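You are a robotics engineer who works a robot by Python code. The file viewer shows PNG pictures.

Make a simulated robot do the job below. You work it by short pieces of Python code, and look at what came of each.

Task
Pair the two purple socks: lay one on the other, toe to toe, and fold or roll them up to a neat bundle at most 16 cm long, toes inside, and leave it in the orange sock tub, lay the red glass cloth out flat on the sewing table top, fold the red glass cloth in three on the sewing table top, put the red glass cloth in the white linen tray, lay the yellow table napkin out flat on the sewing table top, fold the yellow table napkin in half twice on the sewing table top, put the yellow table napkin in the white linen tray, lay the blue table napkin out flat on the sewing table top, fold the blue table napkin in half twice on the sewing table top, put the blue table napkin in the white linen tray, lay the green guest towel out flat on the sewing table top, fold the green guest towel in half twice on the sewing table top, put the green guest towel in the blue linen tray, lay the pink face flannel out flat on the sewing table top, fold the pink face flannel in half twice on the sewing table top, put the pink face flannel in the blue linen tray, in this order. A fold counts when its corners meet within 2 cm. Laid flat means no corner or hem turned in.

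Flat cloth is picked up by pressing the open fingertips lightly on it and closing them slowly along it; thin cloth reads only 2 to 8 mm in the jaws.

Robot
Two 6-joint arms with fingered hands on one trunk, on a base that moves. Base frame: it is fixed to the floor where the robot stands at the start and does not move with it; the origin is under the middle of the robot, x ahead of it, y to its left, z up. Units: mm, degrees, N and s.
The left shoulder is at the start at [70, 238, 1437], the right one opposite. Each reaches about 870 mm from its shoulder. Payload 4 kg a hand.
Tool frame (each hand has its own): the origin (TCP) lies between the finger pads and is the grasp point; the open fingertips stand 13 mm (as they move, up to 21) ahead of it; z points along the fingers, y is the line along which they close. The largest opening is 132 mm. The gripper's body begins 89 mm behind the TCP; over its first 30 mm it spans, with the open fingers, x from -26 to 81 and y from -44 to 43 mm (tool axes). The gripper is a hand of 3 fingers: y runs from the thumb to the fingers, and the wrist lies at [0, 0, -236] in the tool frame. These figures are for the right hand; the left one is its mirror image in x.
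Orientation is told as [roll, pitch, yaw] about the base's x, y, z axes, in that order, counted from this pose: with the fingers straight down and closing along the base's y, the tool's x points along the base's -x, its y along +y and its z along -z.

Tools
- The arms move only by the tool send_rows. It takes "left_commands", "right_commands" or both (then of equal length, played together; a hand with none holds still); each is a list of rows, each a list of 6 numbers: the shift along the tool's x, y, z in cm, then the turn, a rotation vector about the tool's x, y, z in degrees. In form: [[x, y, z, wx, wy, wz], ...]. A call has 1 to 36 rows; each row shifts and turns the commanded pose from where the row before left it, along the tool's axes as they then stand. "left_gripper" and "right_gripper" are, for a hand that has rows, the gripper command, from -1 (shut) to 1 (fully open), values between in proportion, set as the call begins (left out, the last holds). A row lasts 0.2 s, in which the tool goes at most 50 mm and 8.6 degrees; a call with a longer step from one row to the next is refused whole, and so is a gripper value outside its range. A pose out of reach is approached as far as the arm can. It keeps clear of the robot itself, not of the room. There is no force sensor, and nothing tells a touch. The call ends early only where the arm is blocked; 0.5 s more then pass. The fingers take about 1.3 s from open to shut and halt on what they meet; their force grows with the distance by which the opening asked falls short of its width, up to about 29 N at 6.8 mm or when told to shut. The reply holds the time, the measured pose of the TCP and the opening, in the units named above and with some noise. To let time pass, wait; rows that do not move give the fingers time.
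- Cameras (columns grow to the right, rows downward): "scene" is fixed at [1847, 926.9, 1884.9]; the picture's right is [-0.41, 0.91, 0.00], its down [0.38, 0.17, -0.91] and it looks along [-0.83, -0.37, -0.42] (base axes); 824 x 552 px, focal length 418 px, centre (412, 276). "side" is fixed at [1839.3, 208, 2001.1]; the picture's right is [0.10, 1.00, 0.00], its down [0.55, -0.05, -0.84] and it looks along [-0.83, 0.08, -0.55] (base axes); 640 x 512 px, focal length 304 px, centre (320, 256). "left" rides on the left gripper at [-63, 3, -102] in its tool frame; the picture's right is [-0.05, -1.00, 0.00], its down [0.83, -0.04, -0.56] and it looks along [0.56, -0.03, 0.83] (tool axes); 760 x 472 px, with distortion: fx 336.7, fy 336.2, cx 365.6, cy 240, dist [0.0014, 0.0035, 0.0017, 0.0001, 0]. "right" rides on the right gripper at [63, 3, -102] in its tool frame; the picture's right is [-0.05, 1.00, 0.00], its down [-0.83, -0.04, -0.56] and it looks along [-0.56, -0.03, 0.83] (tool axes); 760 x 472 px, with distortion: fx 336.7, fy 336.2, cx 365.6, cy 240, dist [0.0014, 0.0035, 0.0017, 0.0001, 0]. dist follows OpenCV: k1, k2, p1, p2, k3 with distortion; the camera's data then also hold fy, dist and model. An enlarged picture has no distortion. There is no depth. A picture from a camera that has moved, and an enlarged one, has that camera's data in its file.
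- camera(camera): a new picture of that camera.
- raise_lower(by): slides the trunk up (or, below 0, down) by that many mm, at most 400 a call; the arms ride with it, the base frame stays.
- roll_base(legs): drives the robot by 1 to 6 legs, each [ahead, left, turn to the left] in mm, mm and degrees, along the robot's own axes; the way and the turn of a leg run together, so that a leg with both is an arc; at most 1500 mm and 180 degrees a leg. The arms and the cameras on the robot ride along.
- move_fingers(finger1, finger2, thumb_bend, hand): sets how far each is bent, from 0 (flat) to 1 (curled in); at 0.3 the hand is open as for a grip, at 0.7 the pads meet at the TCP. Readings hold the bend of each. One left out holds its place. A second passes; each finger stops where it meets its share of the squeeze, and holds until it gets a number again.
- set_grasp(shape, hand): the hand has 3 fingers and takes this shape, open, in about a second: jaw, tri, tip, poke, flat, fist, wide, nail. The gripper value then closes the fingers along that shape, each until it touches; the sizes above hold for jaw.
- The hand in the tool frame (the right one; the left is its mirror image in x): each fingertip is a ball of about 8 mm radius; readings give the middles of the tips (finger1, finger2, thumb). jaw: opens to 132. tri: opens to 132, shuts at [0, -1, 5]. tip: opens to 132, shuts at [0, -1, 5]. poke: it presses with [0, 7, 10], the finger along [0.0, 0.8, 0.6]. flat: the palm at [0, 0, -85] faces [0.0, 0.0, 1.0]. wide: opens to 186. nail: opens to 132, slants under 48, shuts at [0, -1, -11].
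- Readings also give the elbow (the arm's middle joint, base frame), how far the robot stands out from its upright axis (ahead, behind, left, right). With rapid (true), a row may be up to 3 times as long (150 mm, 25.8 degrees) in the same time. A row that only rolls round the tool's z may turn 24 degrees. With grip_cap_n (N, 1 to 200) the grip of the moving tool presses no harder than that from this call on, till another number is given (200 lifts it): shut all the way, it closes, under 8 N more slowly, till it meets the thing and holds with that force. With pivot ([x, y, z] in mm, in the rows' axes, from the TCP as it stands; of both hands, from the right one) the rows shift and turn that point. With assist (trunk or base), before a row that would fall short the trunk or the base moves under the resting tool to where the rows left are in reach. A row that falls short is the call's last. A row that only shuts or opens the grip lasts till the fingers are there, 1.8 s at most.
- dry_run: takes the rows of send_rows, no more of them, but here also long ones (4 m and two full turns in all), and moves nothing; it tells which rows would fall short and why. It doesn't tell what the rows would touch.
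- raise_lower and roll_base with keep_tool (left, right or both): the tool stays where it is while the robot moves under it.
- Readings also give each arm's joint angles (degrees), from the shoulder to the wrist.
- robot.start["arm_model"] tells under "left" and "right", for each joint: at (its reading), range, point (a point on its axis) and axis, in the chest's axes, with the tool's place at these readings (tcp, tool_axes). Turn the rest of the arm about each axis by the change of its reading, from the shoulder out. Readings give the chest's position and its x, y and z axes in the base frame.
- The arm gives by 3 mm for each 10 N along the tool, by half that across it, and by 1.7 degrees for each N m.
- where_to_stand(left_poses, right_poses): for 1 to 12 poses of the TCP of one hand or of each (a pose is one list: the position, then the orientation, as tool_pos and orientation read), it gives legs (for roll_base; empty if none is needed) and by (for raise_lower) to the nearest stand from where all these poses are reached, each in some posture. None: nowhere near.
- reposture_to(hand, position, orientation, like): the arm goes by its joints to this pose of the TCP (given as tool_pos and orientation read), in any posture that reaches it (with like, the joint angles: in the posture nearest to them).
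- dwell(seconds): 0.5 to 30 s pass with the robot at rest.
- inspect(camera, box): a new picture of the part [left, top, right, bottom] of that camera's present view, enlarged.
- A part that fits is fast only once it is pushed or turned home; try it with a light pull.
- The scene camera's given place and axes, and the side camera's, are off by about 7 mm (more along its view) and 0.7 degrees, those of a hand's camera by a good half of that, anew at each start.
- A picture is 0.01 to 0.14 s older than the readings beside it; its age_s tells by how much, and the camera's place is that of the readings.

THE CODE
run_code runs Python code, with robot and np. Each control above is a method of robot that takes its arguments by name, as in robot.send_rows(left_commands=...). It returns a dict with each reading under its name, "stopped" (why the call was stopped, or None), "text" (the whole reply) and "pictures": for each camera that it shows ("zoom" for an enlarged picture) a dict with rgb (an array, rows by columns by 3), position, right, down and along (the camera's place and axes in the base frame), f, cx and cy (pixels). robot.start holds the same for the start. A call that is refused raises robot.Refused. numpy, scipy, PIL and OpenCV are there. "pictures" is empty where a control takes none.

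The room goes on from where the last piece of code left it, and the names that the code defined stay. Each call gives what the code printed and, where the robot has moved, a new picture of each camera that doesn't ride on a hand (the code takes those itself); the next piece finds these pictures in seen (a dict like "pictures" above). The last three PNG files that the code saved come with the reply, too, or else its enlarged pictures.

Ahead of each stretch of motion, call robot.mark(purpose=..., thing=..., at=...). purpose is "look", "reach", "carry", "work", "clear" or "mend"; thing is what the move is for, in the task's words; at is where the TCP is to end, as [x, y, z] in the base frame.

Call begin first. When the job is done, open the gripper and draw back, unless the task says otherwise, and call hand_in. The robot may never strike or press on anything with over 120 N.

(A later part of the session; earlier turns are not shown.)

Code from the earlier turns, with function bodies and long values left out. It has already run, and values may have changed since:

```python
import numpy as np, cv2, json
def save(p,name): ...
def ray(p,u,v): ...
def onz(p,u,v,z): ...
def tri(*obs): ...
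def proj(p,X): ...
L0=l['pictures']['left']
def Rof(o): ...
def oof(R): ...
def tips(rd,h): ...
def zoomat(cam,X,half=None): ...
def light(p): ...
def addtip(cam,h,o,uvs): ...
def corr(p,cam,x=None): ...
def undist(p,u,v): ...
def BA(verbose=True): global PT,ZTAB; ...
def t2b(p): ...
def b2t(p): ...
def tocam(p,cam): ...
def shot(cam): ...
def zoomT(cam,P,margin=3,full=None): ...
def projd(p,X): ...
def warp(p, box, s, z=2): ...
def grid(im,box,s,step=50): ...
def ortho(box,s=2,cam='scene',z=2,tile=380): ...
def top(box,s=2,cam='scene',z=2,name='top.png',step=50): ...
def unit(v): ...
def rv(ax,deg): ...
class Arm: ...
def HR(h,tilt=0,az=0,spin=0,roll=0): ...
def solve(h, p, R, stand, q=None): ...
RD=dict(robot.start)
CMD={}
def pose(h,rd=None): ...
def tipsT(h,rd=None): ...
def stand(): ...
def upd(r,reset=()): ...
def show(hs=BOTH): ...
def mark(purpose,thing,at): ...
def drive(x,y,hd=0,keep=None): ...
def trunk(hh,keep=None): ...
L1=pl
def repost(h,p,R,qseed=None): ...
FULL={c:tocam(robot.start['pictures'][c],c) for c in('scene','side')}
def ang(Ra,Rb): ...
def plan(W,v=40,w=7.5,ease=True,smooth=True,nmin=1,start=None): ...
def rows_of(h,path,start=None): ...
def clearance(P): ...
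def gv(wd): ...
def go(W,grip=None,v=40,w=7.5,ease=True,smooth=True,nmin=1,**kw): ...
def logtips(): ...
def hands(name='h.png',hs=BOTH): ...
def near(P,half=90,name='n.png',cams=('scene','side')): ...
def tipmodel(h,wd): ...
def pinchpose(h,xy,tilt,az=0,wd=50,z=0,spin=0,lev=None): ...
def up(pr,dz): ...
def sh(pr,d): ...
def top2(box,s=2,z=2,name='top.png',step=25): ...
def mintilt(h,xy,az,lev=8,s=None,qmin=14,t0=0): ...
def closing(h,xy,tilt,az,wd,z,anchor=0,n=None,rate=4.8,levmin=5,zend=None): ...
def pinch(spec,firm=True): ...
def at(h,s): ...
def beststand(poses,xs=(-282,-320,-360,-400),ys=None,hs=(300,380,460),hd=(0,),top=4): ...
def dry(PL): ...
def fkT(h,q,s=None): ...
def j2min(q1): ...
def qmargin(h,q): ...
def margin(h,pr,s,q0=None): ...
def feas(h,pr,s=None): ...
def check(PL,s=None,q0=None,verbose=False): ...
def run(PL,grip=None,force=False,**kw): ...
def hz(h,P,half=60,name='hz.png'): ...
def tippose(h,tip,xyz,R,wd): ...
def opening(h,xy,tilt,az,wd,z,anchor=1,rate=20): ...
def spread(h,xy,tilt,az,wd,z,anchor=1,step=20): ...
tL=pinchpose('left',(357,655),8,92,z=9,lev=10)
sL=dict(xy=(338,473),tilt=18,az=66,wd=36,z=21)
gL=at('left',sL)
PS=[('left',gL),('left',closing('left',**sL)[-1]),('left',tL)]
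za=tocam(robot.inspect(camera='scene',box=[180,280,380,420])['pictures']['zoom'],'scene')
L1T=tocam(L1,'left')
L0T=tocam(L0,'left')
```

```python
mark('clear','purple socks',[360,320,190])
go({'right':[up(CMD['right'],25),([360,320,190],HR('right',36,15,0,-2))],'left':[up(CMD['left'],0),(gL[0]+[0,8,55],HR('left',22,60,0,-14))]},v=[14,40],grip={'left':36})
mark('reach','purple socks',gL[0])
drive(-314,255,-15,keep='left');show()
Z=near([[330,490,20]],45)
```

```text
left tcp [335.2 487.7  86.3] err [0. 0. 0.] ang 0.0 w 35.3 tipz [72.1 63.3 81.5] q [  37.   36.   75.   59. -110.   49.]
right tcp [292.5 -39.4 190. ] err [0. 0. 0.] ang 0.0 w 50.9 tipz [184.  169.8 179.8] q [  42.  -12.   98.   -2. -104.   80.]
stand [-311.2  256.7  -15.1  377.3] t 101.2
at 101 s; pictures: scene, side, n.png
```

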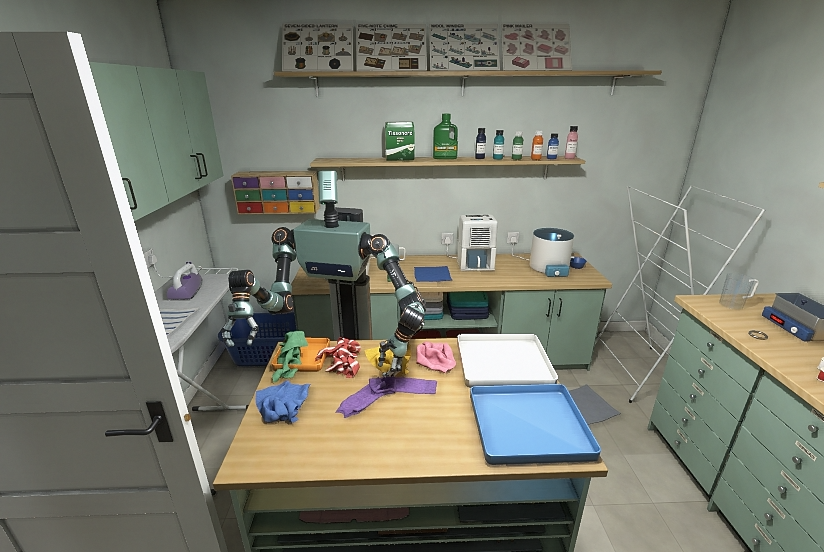

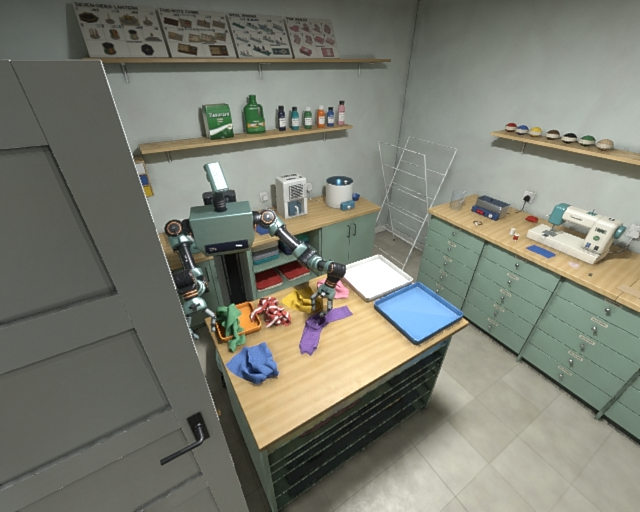

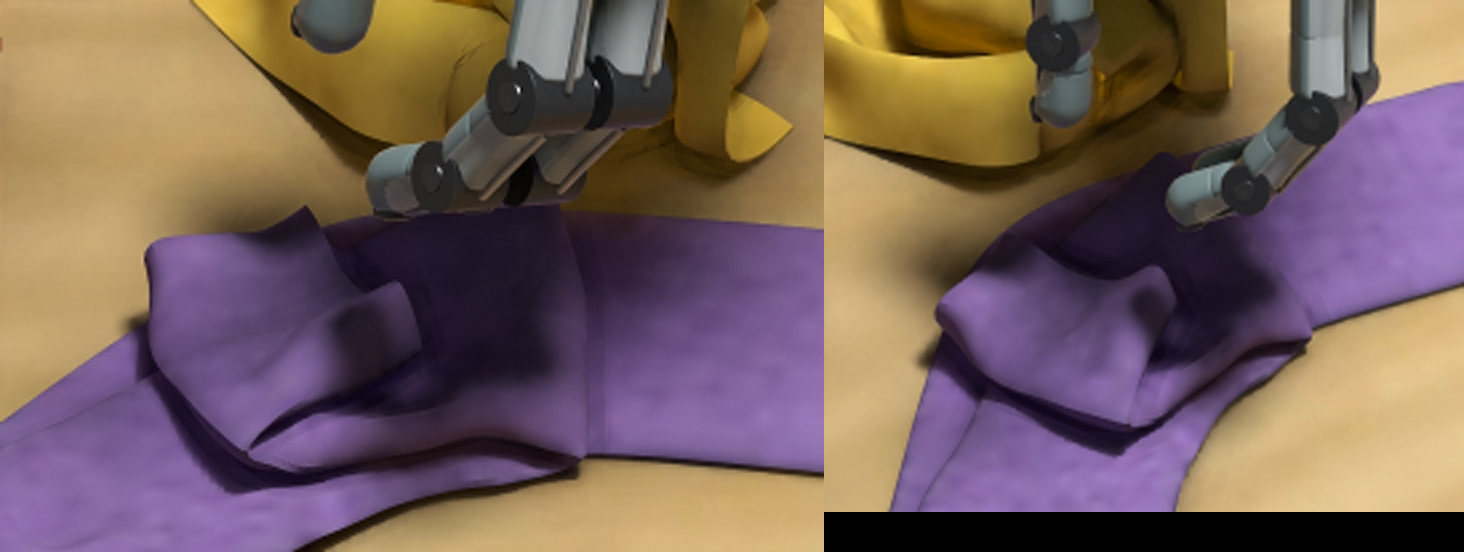

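```python
sL=dict(xy=(339,470),tilt=16,az=64,wd=36,z=21)
gL=at('left',sL)
go({'left':[up(gL,20),gL]},v=[16,9])
pinch({'left':sL});logtips()
mark('mend','purple socks',[357,655,25])
go({'left':[([340,492,62],HR('left',16,68,0,4)),([345,545,70],HR('left',16,80,0,2))]},v=14)
Z=near([[335,520,40]],60)
```

```text
left 0.0 [[-12.0, -4.3, 1.1], [12.0, -10.4, 0.2], [0.4, 8.1, -2.2]] [0.76, 0.78, 0.9]
right 50.9 [[12.4, 32.9, 5.1], [-11.6, 32.6, 5.2], [0.5, -33.5, 4.5]] [0.55, 0.55, 0.54]
at 109 s; pictures: scene, side, n.png
```

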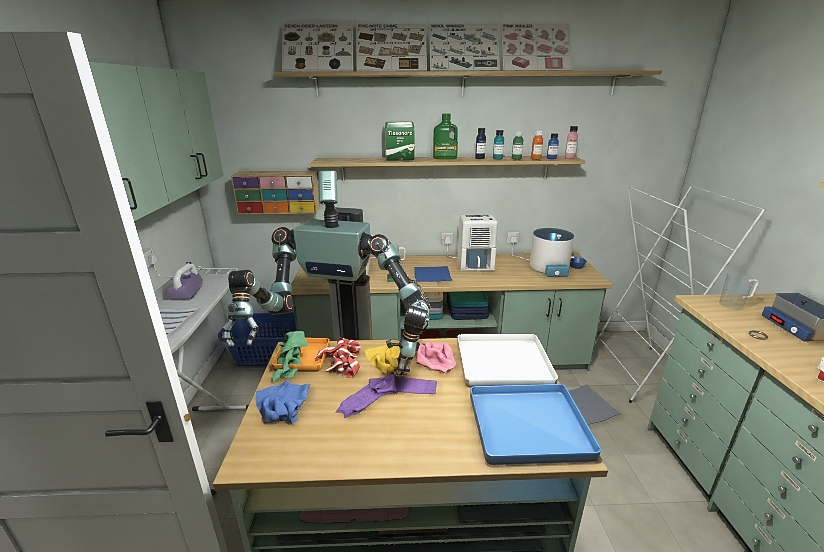

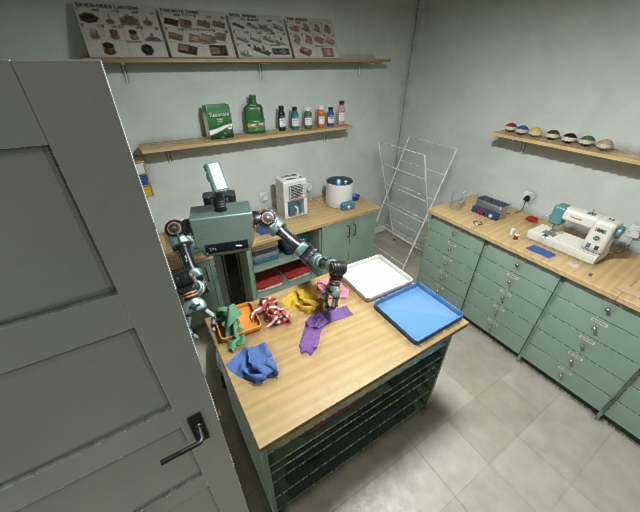

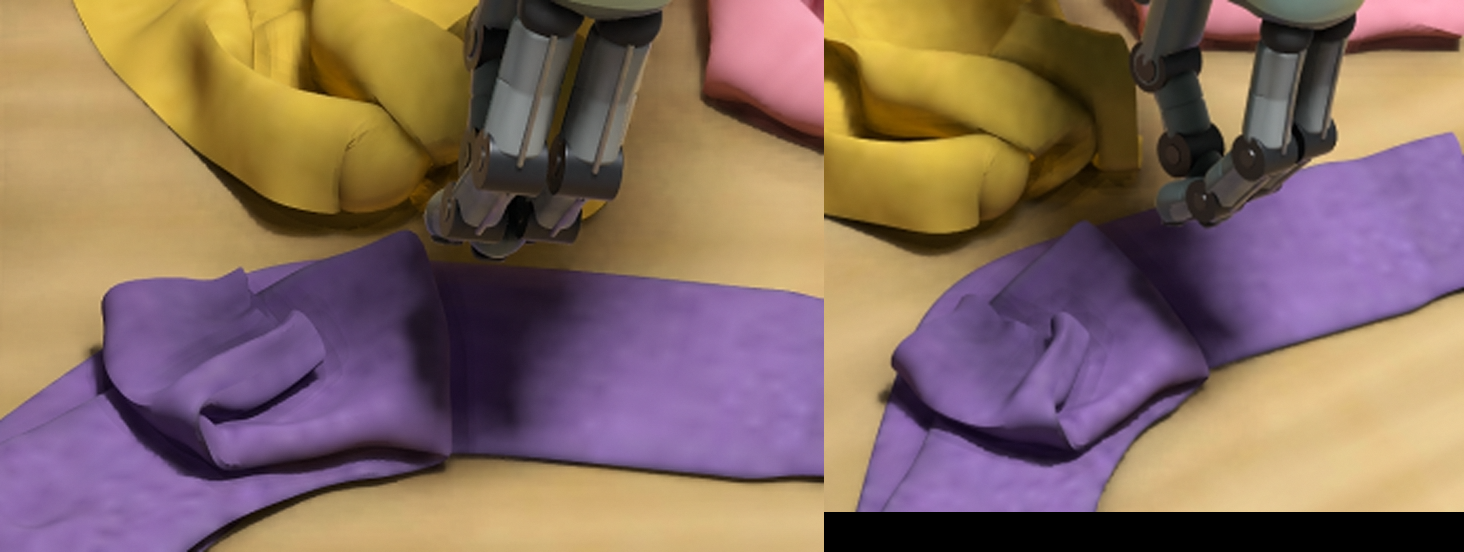

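```python
def gap(h):
    T=np.array(RD[h+'_fingertips']);return T[:2,1]-T[2,1]
Z=near([[335,475,20]],25)
top2((270,410,410,560),4,z=25,step=25)
```

```text
at 112 s; pictures: n.png, top.png
```

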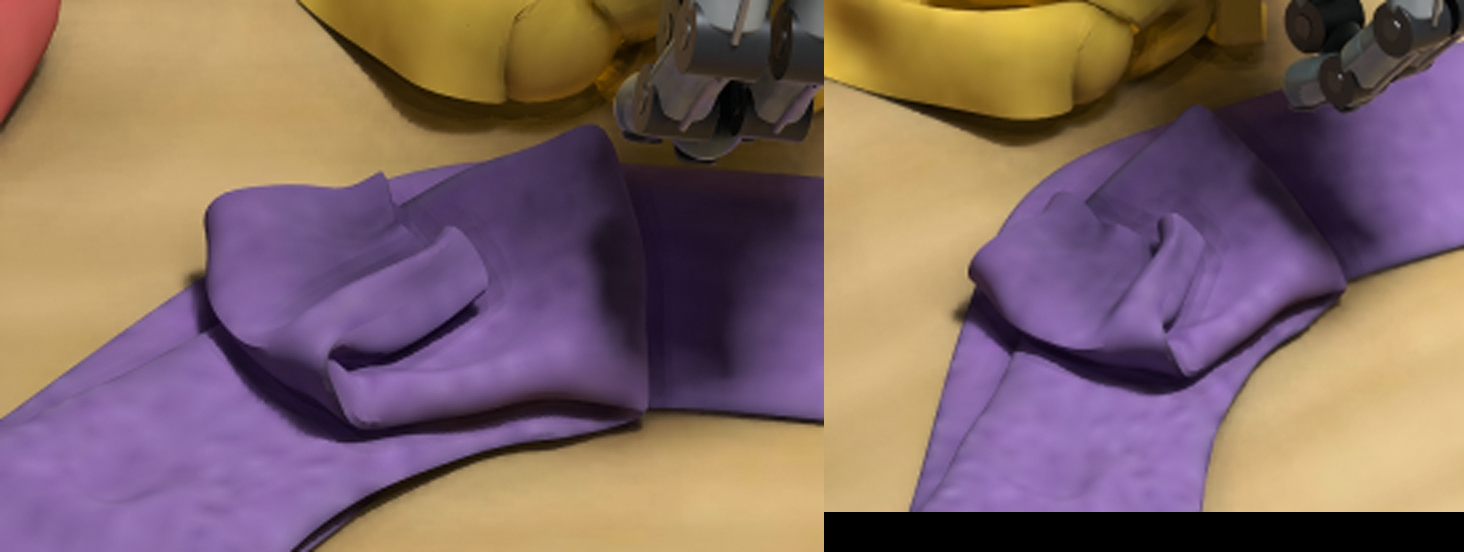

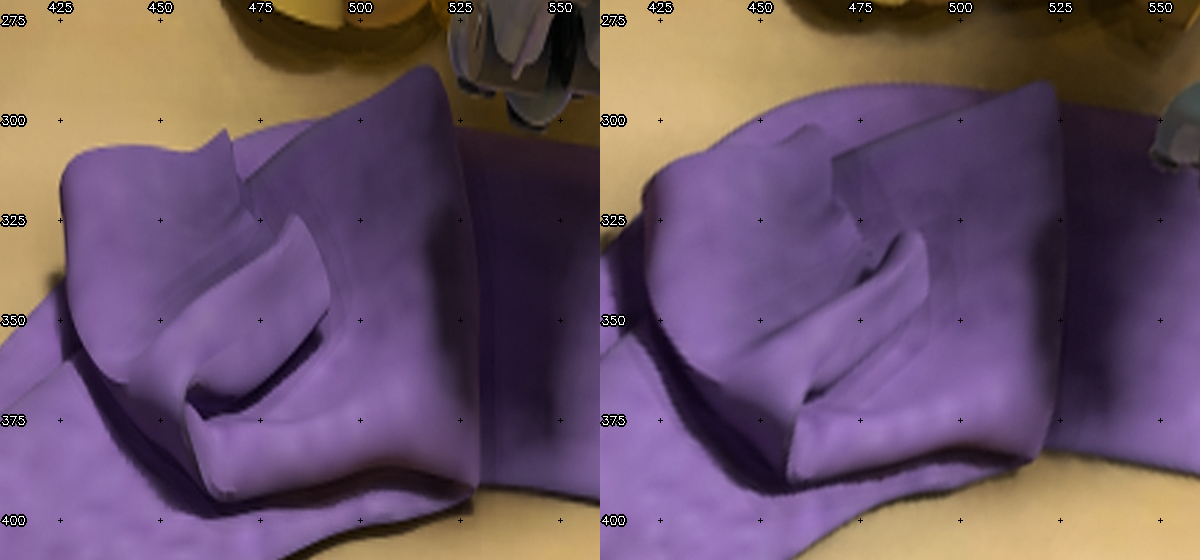

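```python
sL=dict(xy=(345,472),tilt=10,az=54,wd=36,z=13.5)
gL=at('left',sL)
mark('mend','purple socks',gL[0])
go({'left':[up(gL,30),gL]},v=[22,9],grip={'left':36})
pinch({'left':sL});print(gap('left'))
HP=hands(hs=('left',))
if gap('left').max()>7:
    go({'left':[([344,490,58],HR('left',12,60,0,4)),([345,545,70],HR('left',14,76,0,2))]},v=14)
    print(gap('left'))
Z=near([[335,520,40]],60)
```

```text
[11.6 12.4]
[10.5 11.9]
at 120 s; pictures: scene, side, h.png, n.png
```

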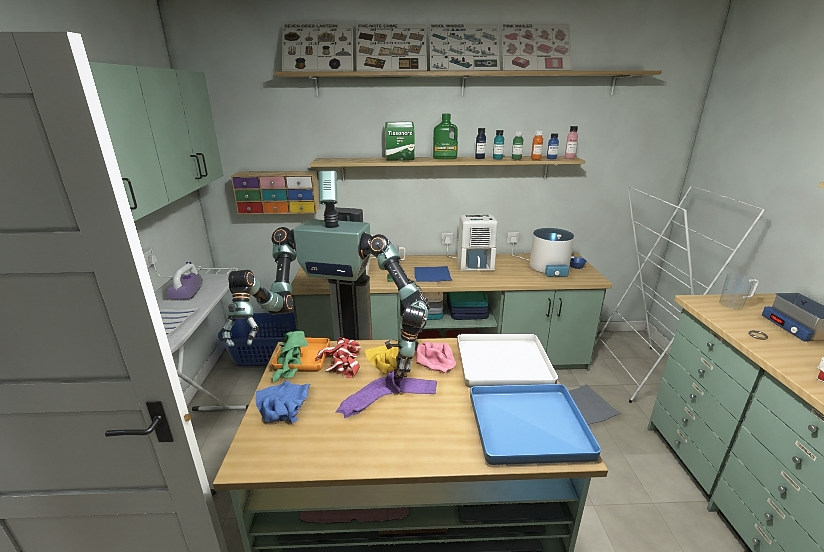

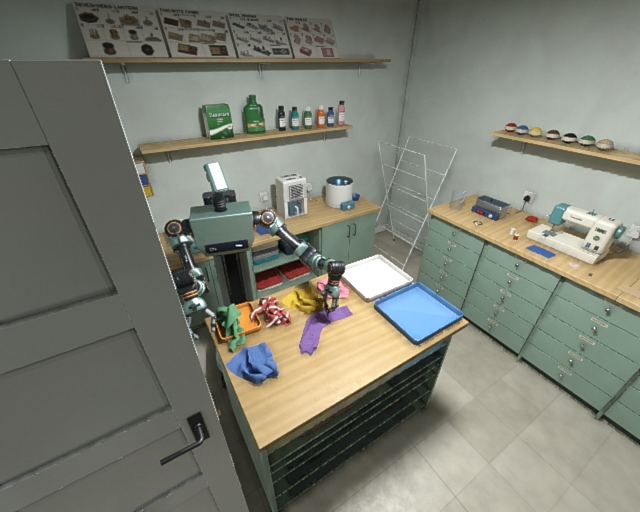

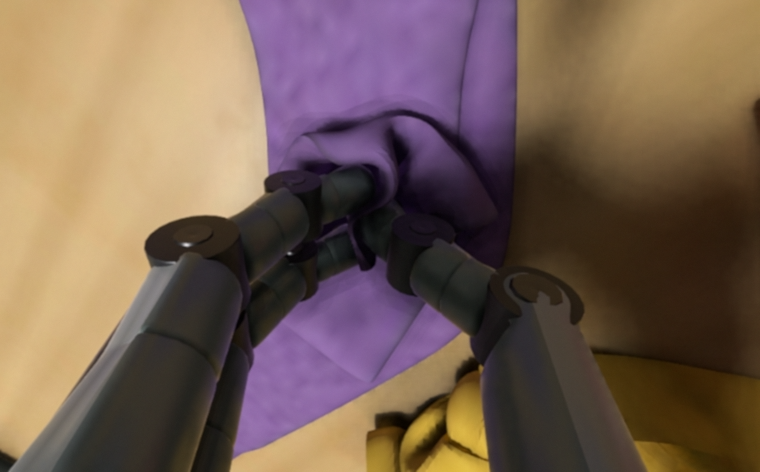

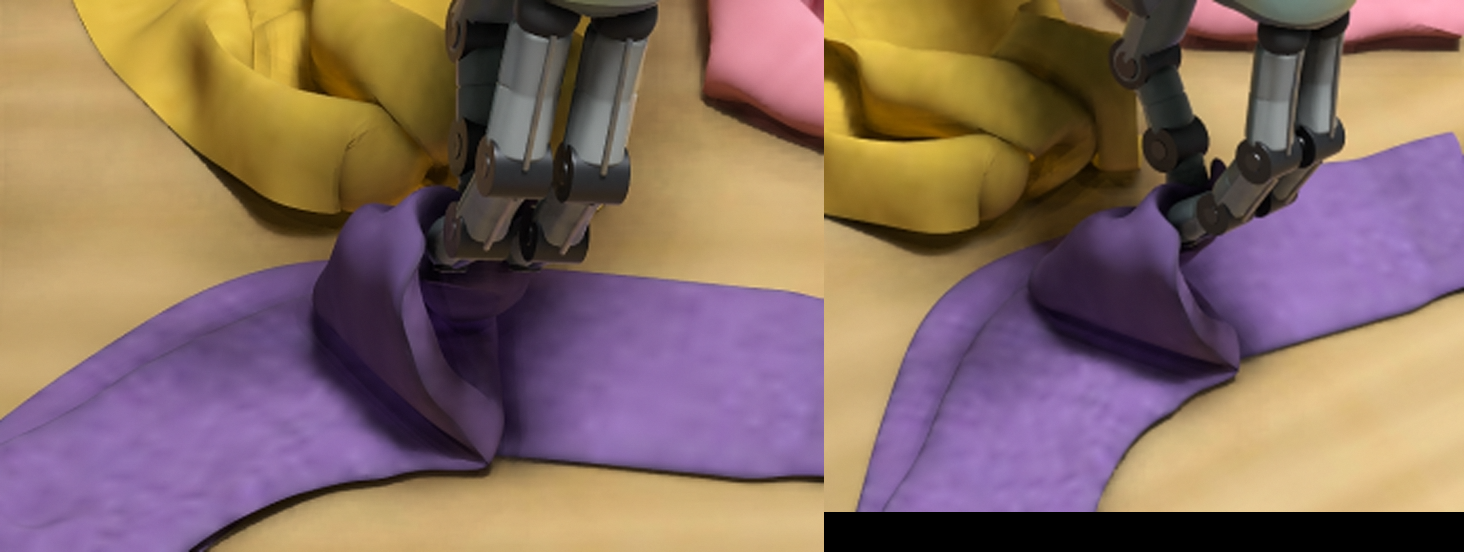

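```python
go({'left':[([345,605,58],HR('left',16,84,0,2)),([352,648,27],HR('left',18,88,0,2))]},v=14)
print(gap('left'))
Z=near([[345,620,30]],60)
top2((230,520,280,730),1.6,z=6,step=50)
```

```text
[ 9.3 10.7]
at 122 s; pictures: scene, side, n.png, top.png
```

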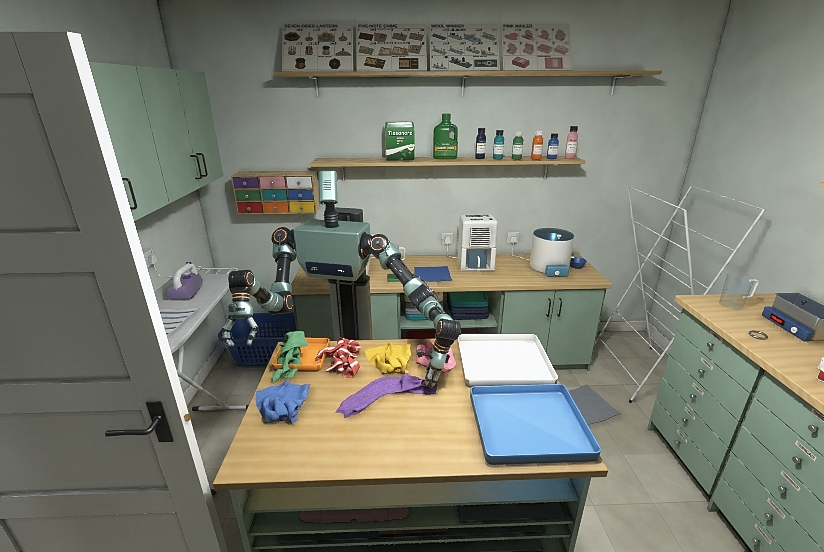

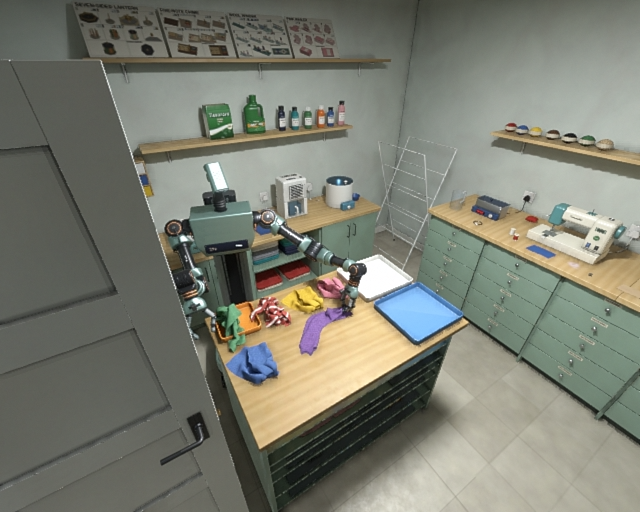

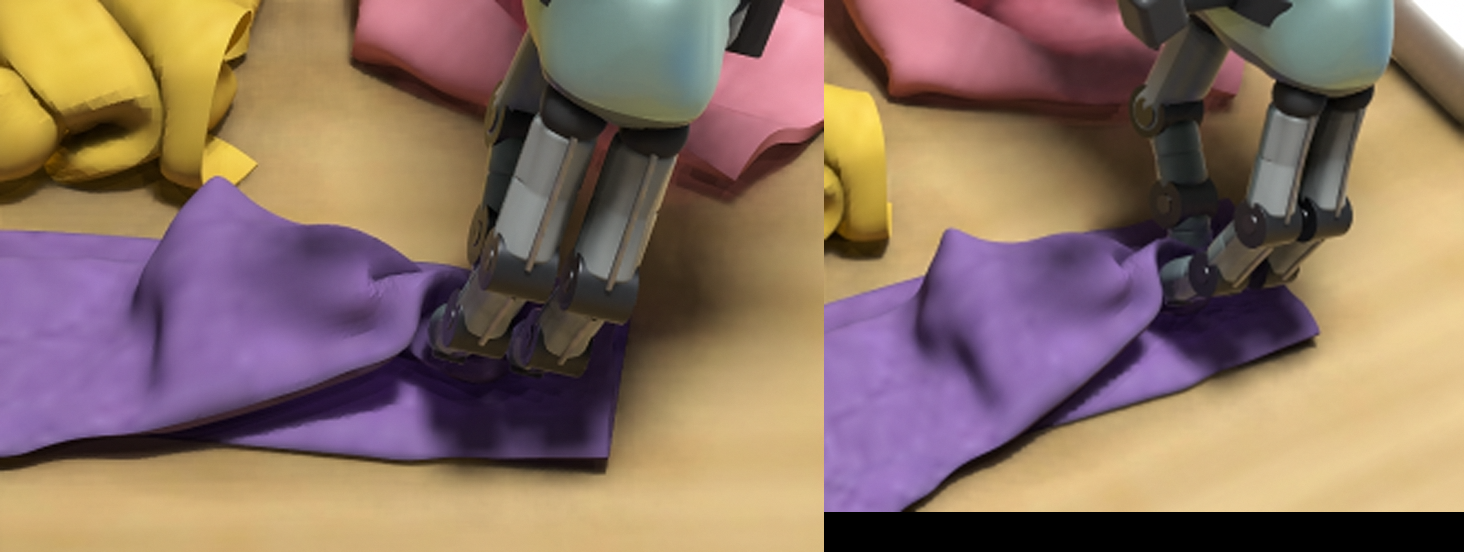

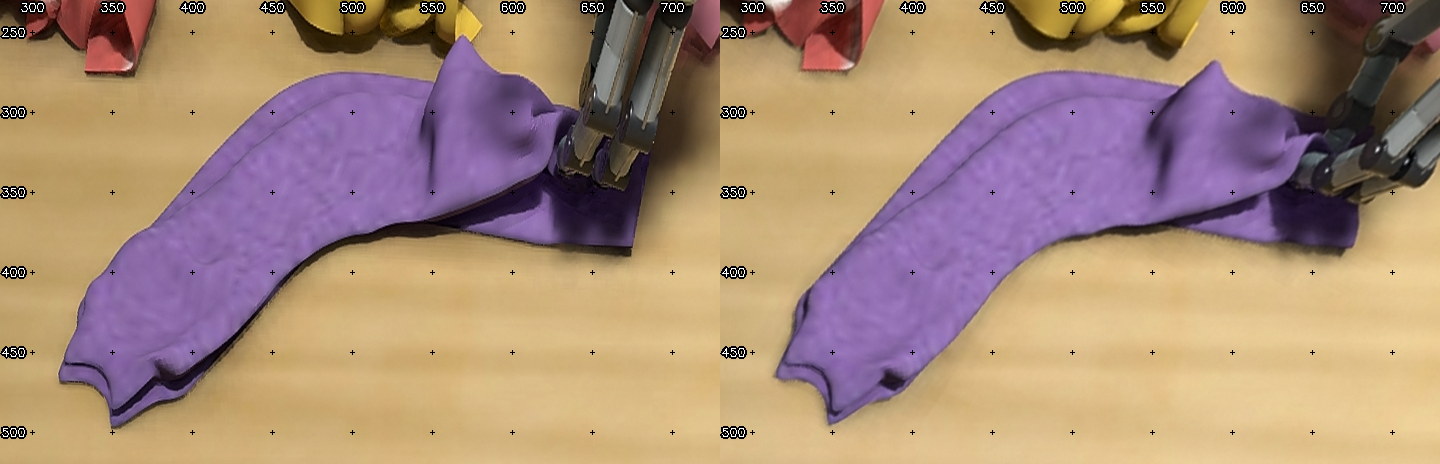

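```python
go({'left':[([376,654,25],HR('left',18,92,0,2))]},v=9)
mark('clear','purple socks',[380,620,110])
go({'left':[([374,655,25],HR('left',18,92,0,2)),([372,655,50],HR('left',18,85,0,0)),([380,610,110],HR('left',22,50,0,0))]},grip={'left':45},v=[1.2,14,35])
Z=near([[345,620,20]],60)
top2((230,520,280,730),1.6,z=6,step=50)
```

```text
at 127 s; pictures: scene, side, n.png, top.png
```

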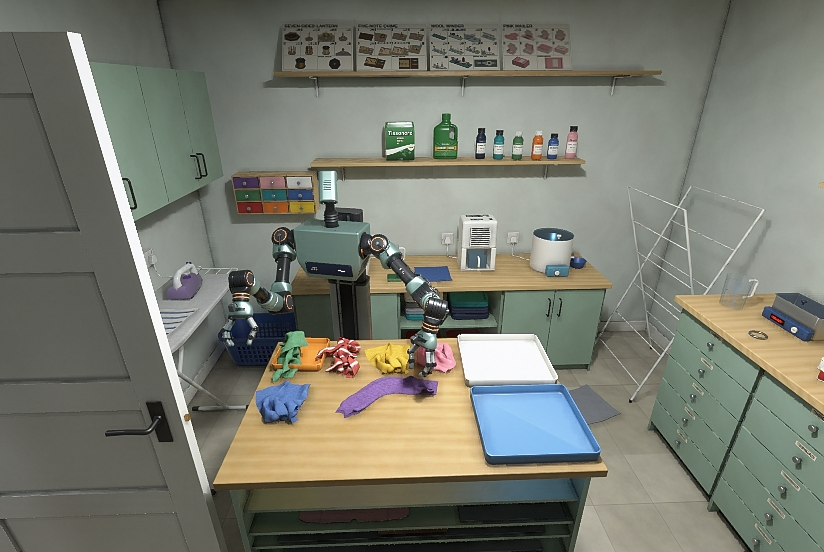

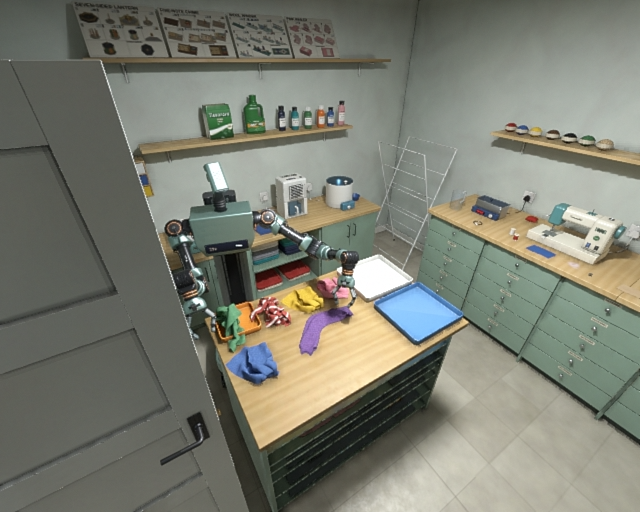

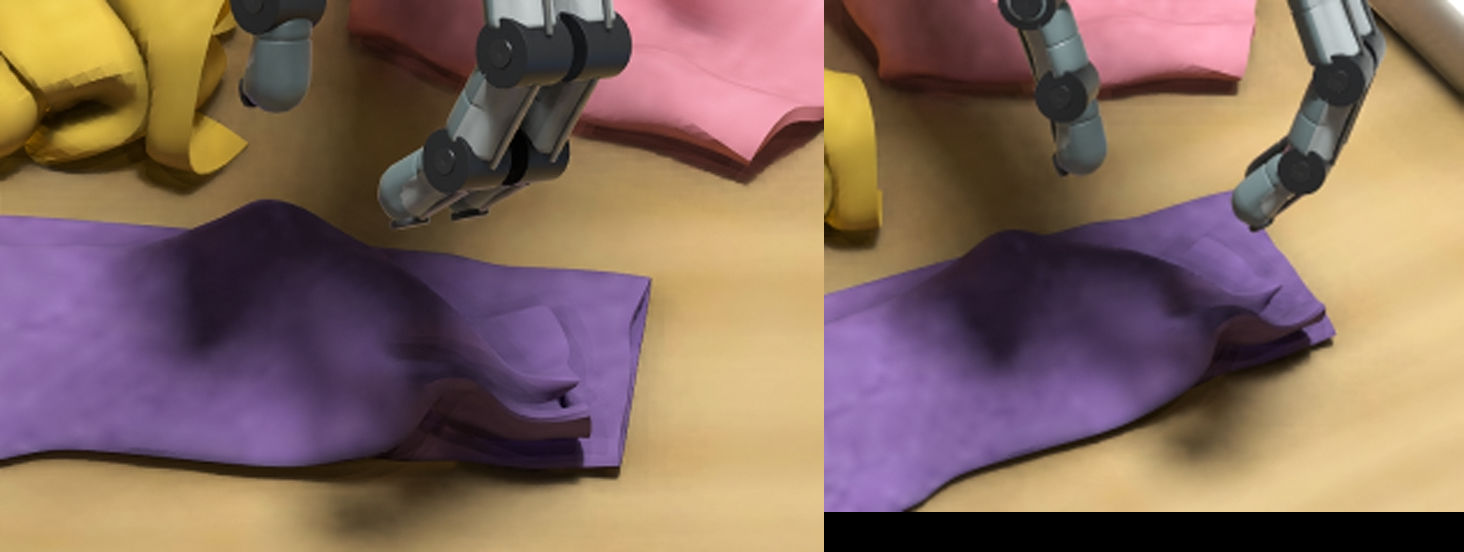

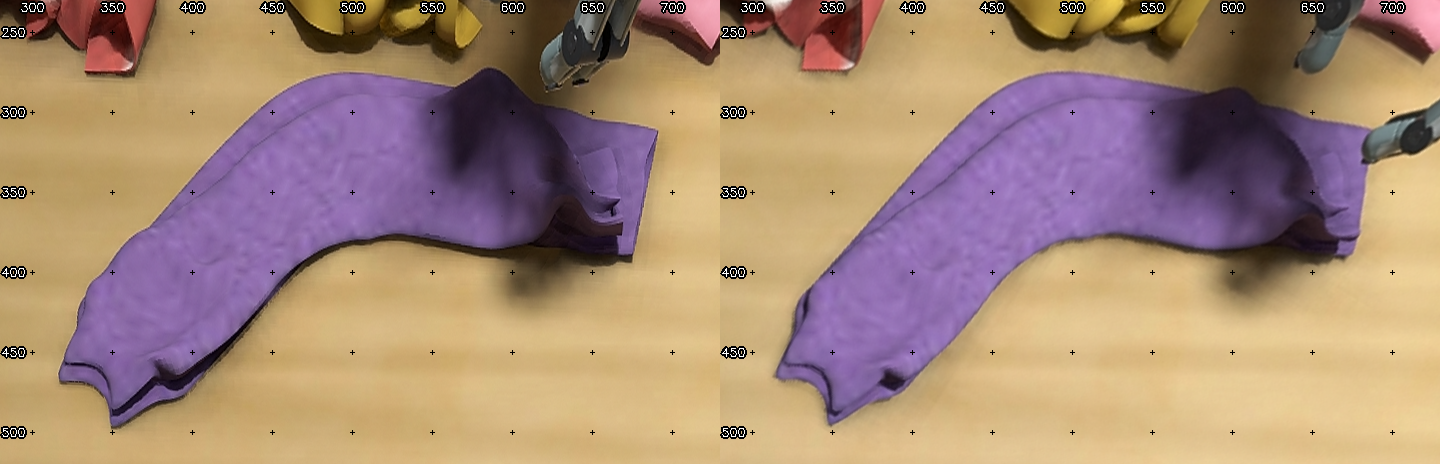

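```python
Rs=HR('left',14,60,0,14)
a=tippose('left',2,[337,652,6.0],Rs,45);b=tippose('left',2,[319,671,6.0],Rs,45)
print(feas('left',a),feas('left',b))
mark('work','purple socks',b[0])
go({'left':[up(a,35),a]},v=[25,10])
show(('left',))
go({'left':[b]},v=7)
show(('left',))
Z=near([[345,620,20]],60,'n0.png')
go({'left':[up(b,30),([380,560,110],HR('left',22,25,0,4))]},v=[14,35])
Z=near([[345,620,20]],60)
top2((230,520,280,730),1.6,z=6,step=50)
```

```text
(0.0, 33, 153, [19, 53, 77, 54, -82, 33]) (0.0, 37, 172, [13, 58, 79, 60, -78, 34])
left tcp [362.2 667.2  25.7] err [ 0.1 -0.5  0.2] ang 0.3 w 46.2 tipz [22.7 17.3  6.3] q [ 19.  53.  78.  54. -82.  34.]
stand [-310.7  257.   -15.1  378.7] t 128.6
left tcp [344.  684.9  27.9] err [-0.2 -1.7  2.4] ang 0.3 w 46.2 tipz [24.9 19.5  8.5] q [ 13.  59.  80.  61. -78.  35.]
stand [-310.8  257.2  -15.1  378.7] t 130.1
at 132 s; pictures: scene, side, n0.png, n.png, top.png
```

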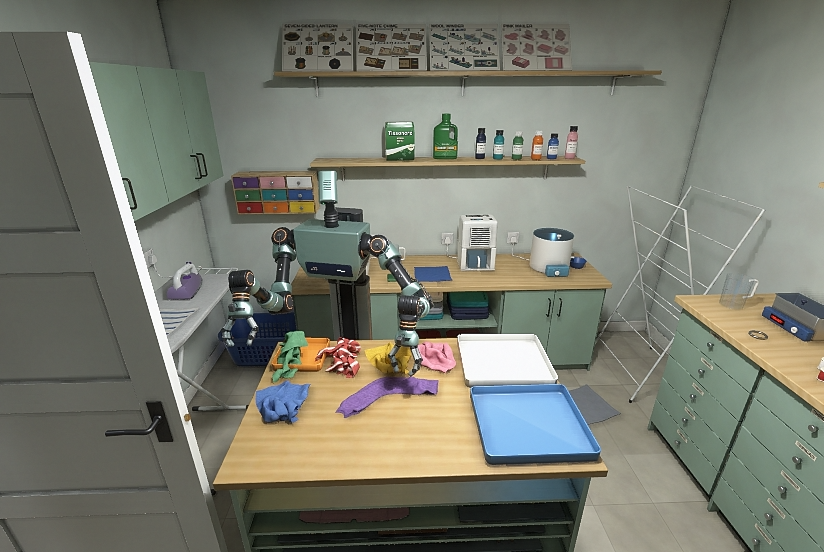

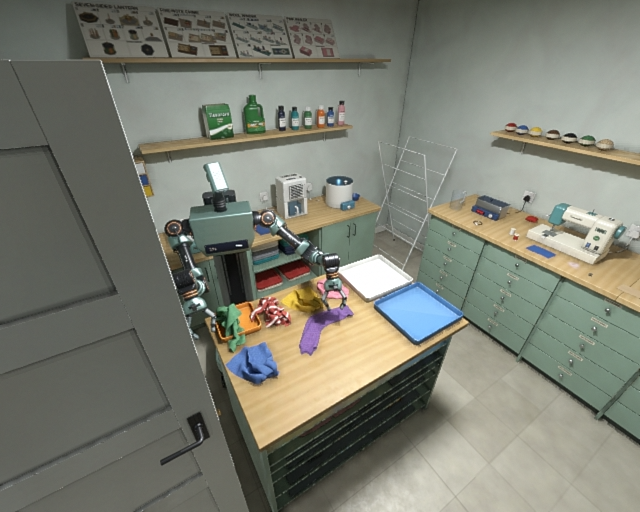

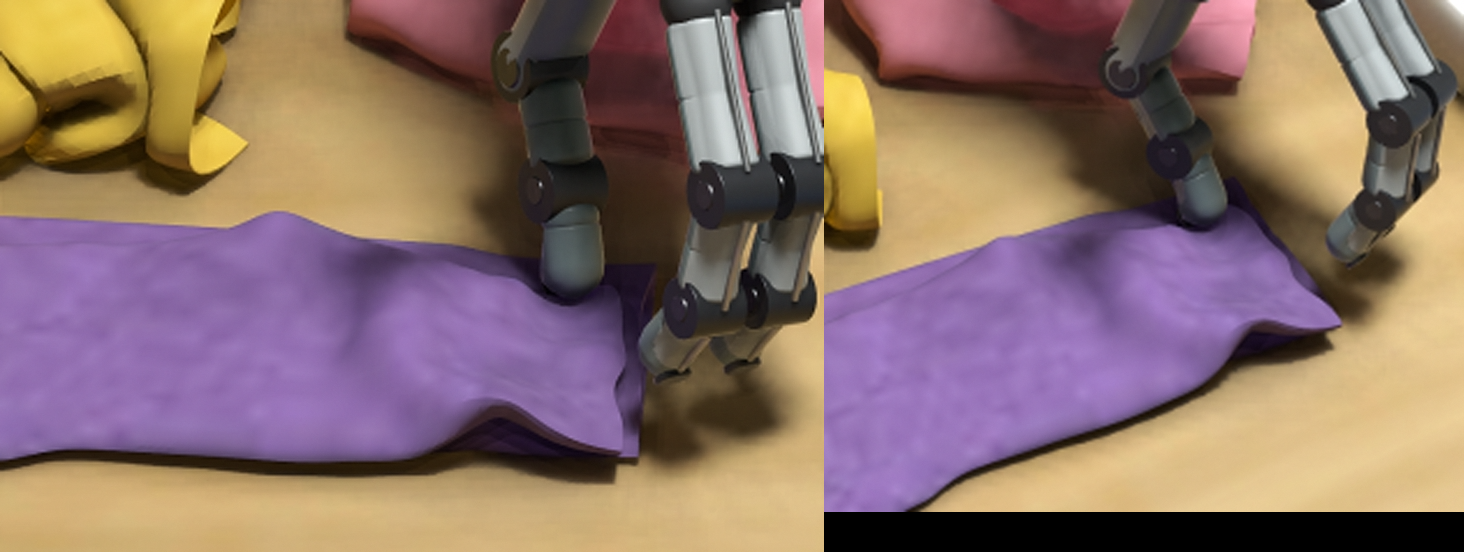

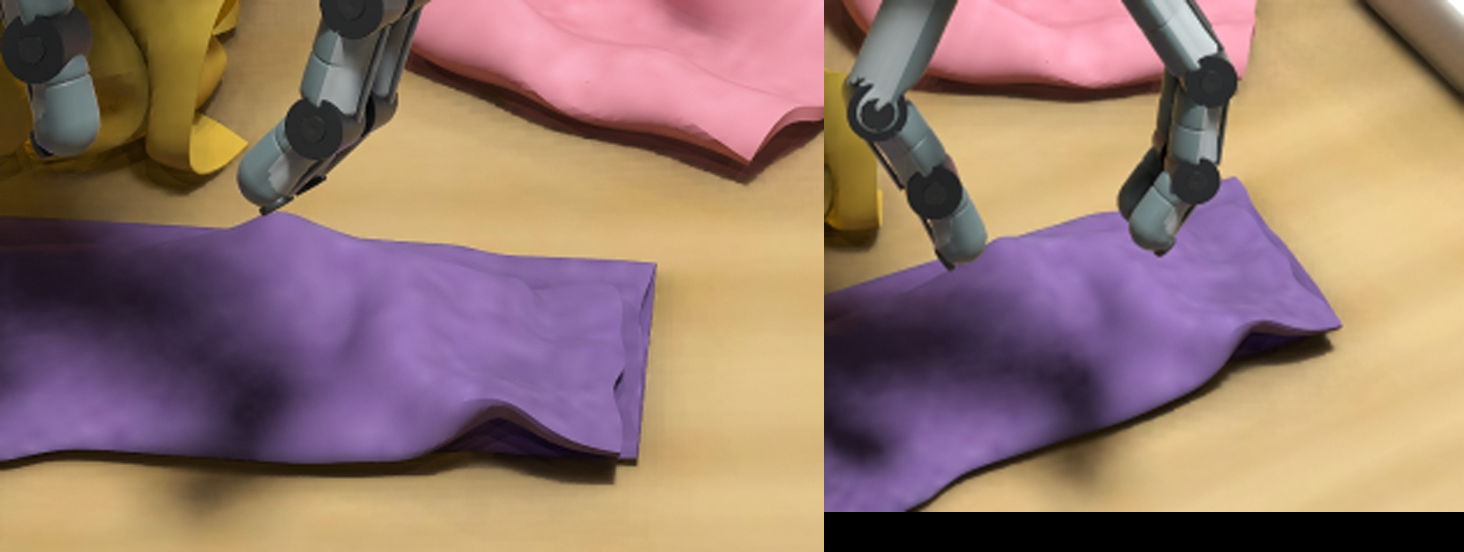

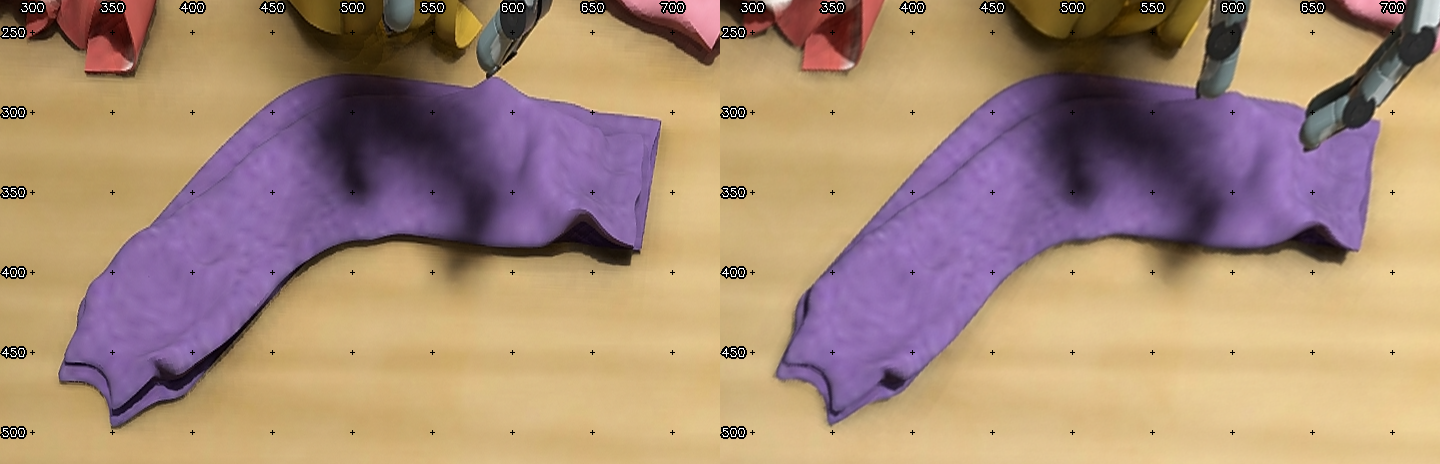

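```python
def closing(h,xy,tilt,az,wd,z,anchor=0,n=None,rate=4.8,levmin=5,zend=None,dz=0):
    """poses while the fingers close slowly. anchor: +1 thumb stays put, -1 fingers stay put. z: thumb's underside; dz: fingers that much higher"""
    n=int(np.ceil(wd/rate))+1 if n is None else n;out=[]
    zend=z+1.0 if zend is None else zend
    R=HR(h,tilt,az);yv=R[:2,1]/np.linalg.norm(R[:2,1])
    for i in range(n):
        wi=max(wd-rate*(i+1),0)
        c=np.array(xy,float)-anchor*yv*(wd-wi)/2
        out.append(pinchpose(h,c,tilt,az,z=z+(zend-z)*(1-wi/wd),lev=max(wi,levmin),dz=dz*min(1,0.3+wi/wd)))
    return out
def pinchpose(h,xy,tilt,az=0,wd=50,z=0,spin=0,lev=None,dz=0):
    lev=wd-7 if lev is None else lev
    T=tipmodel(h,lev);lo,hi=-50,60
    for _ in range(24):
        m=(lo+hi)/2;R=HR(h,tilt,az,spin,m);Z=(T@R.T)[:,2]
        if Z[2]+dz>Z[:2].min(): lo=m
        else: hi=m
    Z=(T@R.T)[:,2];c=R@np.array([0,-.5,4.6])
    return np.array([xy[0]-c[0],xy[1]-c[1],z+8-Z[2]]),R
def at(h,s): return pinchpose(h,s['xy'],s['tilt'],s['az'],z=s['z'],lev=s['wd']-3,dz=s.get('dz',0))
for az in (-25,-35,-43):
    for t in (16,20,24,28):
        s=dict(xy=(467,348),tilt=t,az=az,wd=44,z=-1.5,anchor=-1,dz=5.5)
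        print(az,t,feas('left',at('left',s)),feas('left',closing('left',**s)[-1]))
```

```text
-25 16 (13.7, -8, 187, [76, -2, 2, -18, -73, 135]) (14.9, -8, 182, [76, -2, 2, -22, -77, 134])
-25 20 (2.3, 5, 180, [69, -3, 15, -22, -77, 134]) (7.1, 9, 175, [67, -3, 19, -27, -83, 132])
-25 24 (0.0, 17, 173, [63, -4, 27, -26, -80, 134]) (0.5, 1, 164, [70, -4, 11, -32, -77, 136])
-25 28 (0.0, 15, 165, [58, -5, 35, -30, -80, 133]) (0.0, 15, 155, [62, -5, 25, -36, -81, 133])
-35 16 (25.8, -8, 190, [77, -2, 2, -19, -77, 144]) (27.0, -8, 185, [76, -2, 2, -22, -80, 144])
-35 20 (19.7, -8, 183, [76, -3, 2, -23, -75, 147]) (24.8, -6, 178, [75, -3, 4, -26, -80, 145])
-35 24 (15.6, -4, 176, [73, -4, 6, -27, -75, 148]) (23.3, -3, 170, [72, -4, 7, -31, -81, 146])
-35 28 (19.5, 6, 181, [67, -5, 16, -32, -78, 147]) (18.8, -7, 160, [73, -6, 3, -36, -79, 148])
-43 16 (36.1, -7, 192, [76, -2, 3, -18, -80, 152]) (37.3, -7, 187, [76, -2, 3, -21, -84, 151])
-43 20 (32.9, -5, 186, [75, -3, 5, -23, -80, 153]) (37.8, -4, 181, [74, -3, 6, -26, -85, 152])
-43 24 (29.5, -2, 179, [73, -4, 8, -27, -79, 155]) (36.6, -1, 173, [72, -5, 9, -30, -85, 152])
-43 28 (20.1, 15, 170, [61, -6, 29, -32, -87, 151]) (33.9, 12, 164, [64, -6, 22, -35, -91, 150])
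at 132 s; pictures: none, as the robot has not moved
```

```python
sL=dict(xy=(472,352),tilt=28,az=-24,wd=44,z=-1.5,anchor=-1,dz=5.3,zend=-2.0,levmin=8)
gL=at('left',sL);print(feas('left',gL),feas('left',closing('left',**sL)[-1]))
mark('reach','purple socks',gL[0])
go({'left':[sh(gL,(-8,25,55)),up(gL,16),gL]},v=[42,22,8],grip={'left':44})
show(('left',));HP=hands(hs=('left',),name='h0.png')
mark('work','purple socks',[345,660,35])
pinch({'left':sL});print(gap('left'));show(('left',))
HP=hands(hs=('left',));Z=near([pose('left')[0]],45)
```

```text
(0.0, 16, 165, [58, -4, 34, -29, -79, 132]) (0.0, 16, 157, [59, -4, 31, -34, -81, 131])
left tcp [470.8 346.8  21.6] err [ 0.6 -4.   5.6] ang 0.4 w 43.6 tipz [20.5  9.8  4.6] q [ 58.  -5.  36. -29. -80. 131.]
stand [-313.3  254.   -15.1  379. ] t 135.2
[-0.4 11.5]
left tcp [461.7 367.1  20.3] err [ 0.3 -3.4  6.8] ang 0.4 w 0.0 tipz [16.   4.8  7.1] q [ 58.  -5.  34. -34. -82. 130.]
stand [-313.2  253.8  -15.1  378.9] t 138.7
at 139 s; pictures: scene, side, h0.png, h.png, n.png
```

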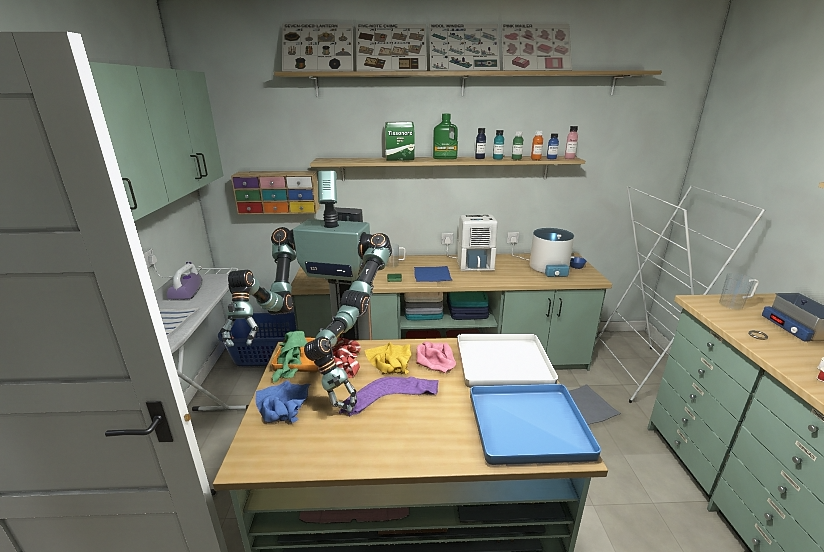

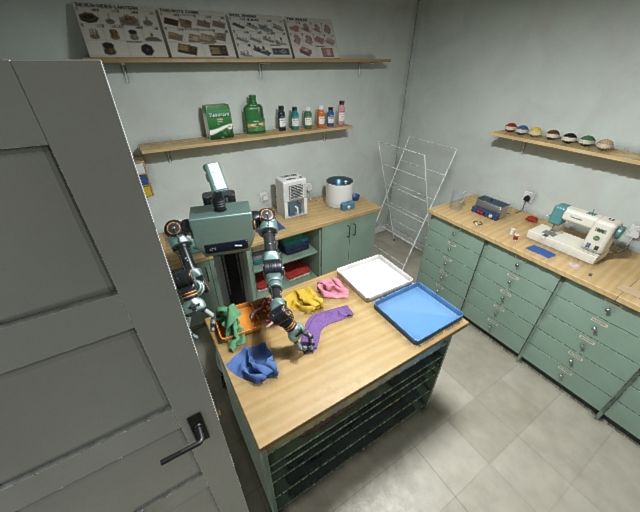

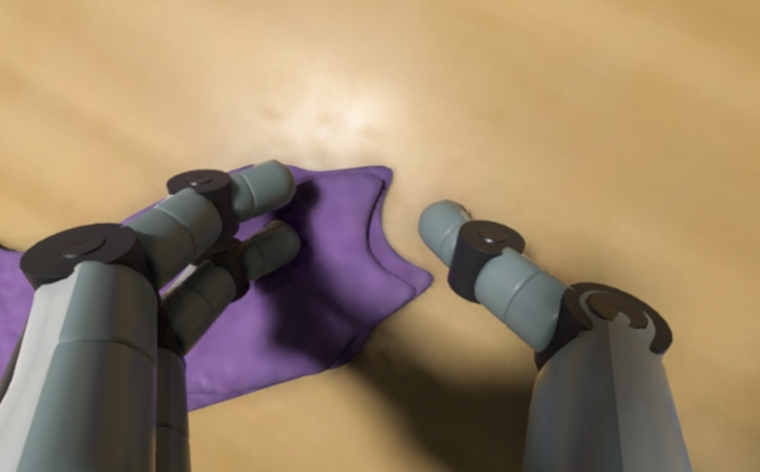

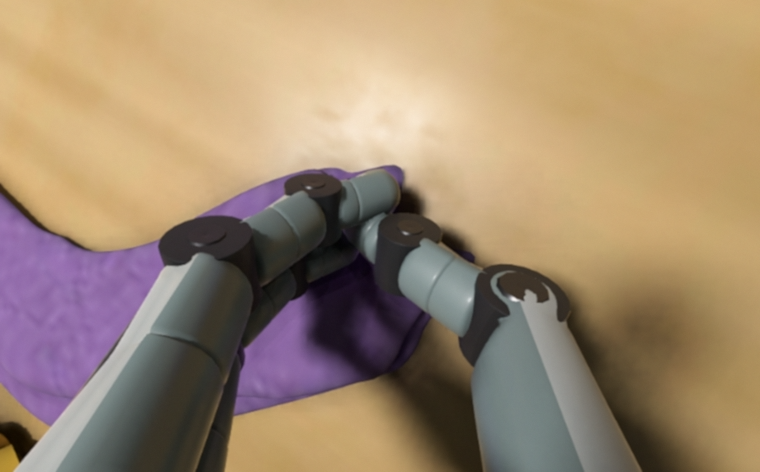

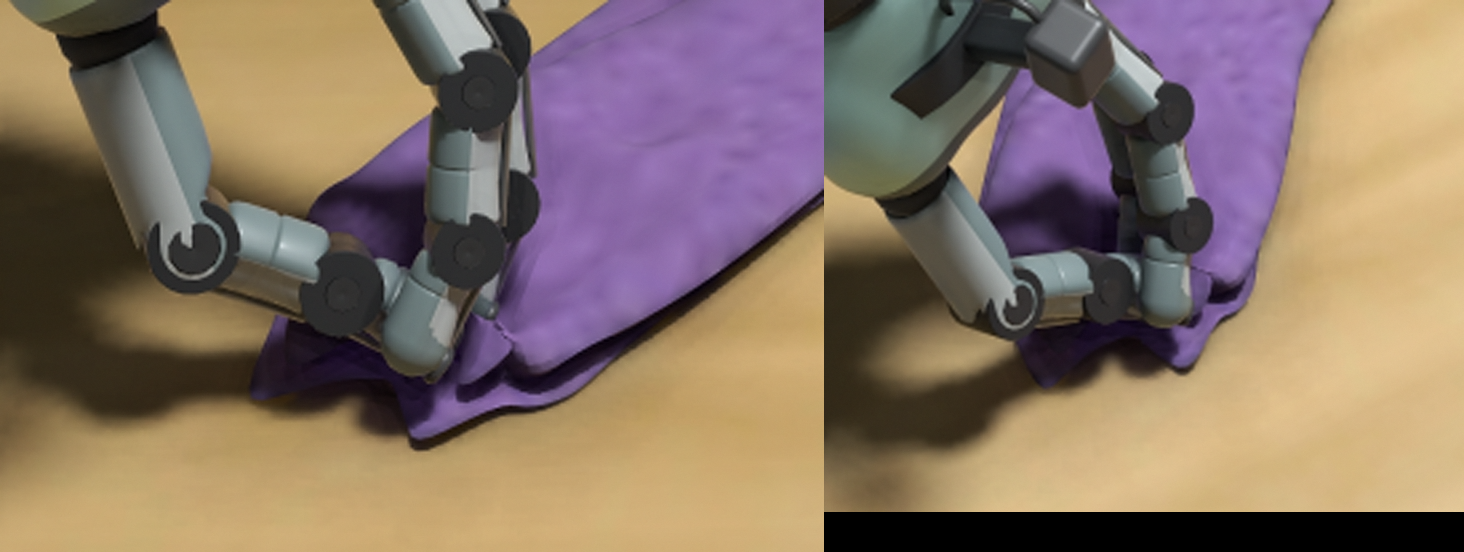

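```python
mark('mend','purple socks',[455,360,60])
g=pinchpose('left',(461,368),26,-15,z=9,lev=30)
go({'left':[g,([452,362,62],HR('left',22,15,0,5))]},grip={'left':30},v=[4,14])
HP=hands(hs=('left',));Z=near([[465,360,10]],45)
```

```text
at 141 s; pictures: scene, side, h.png, n.png
```

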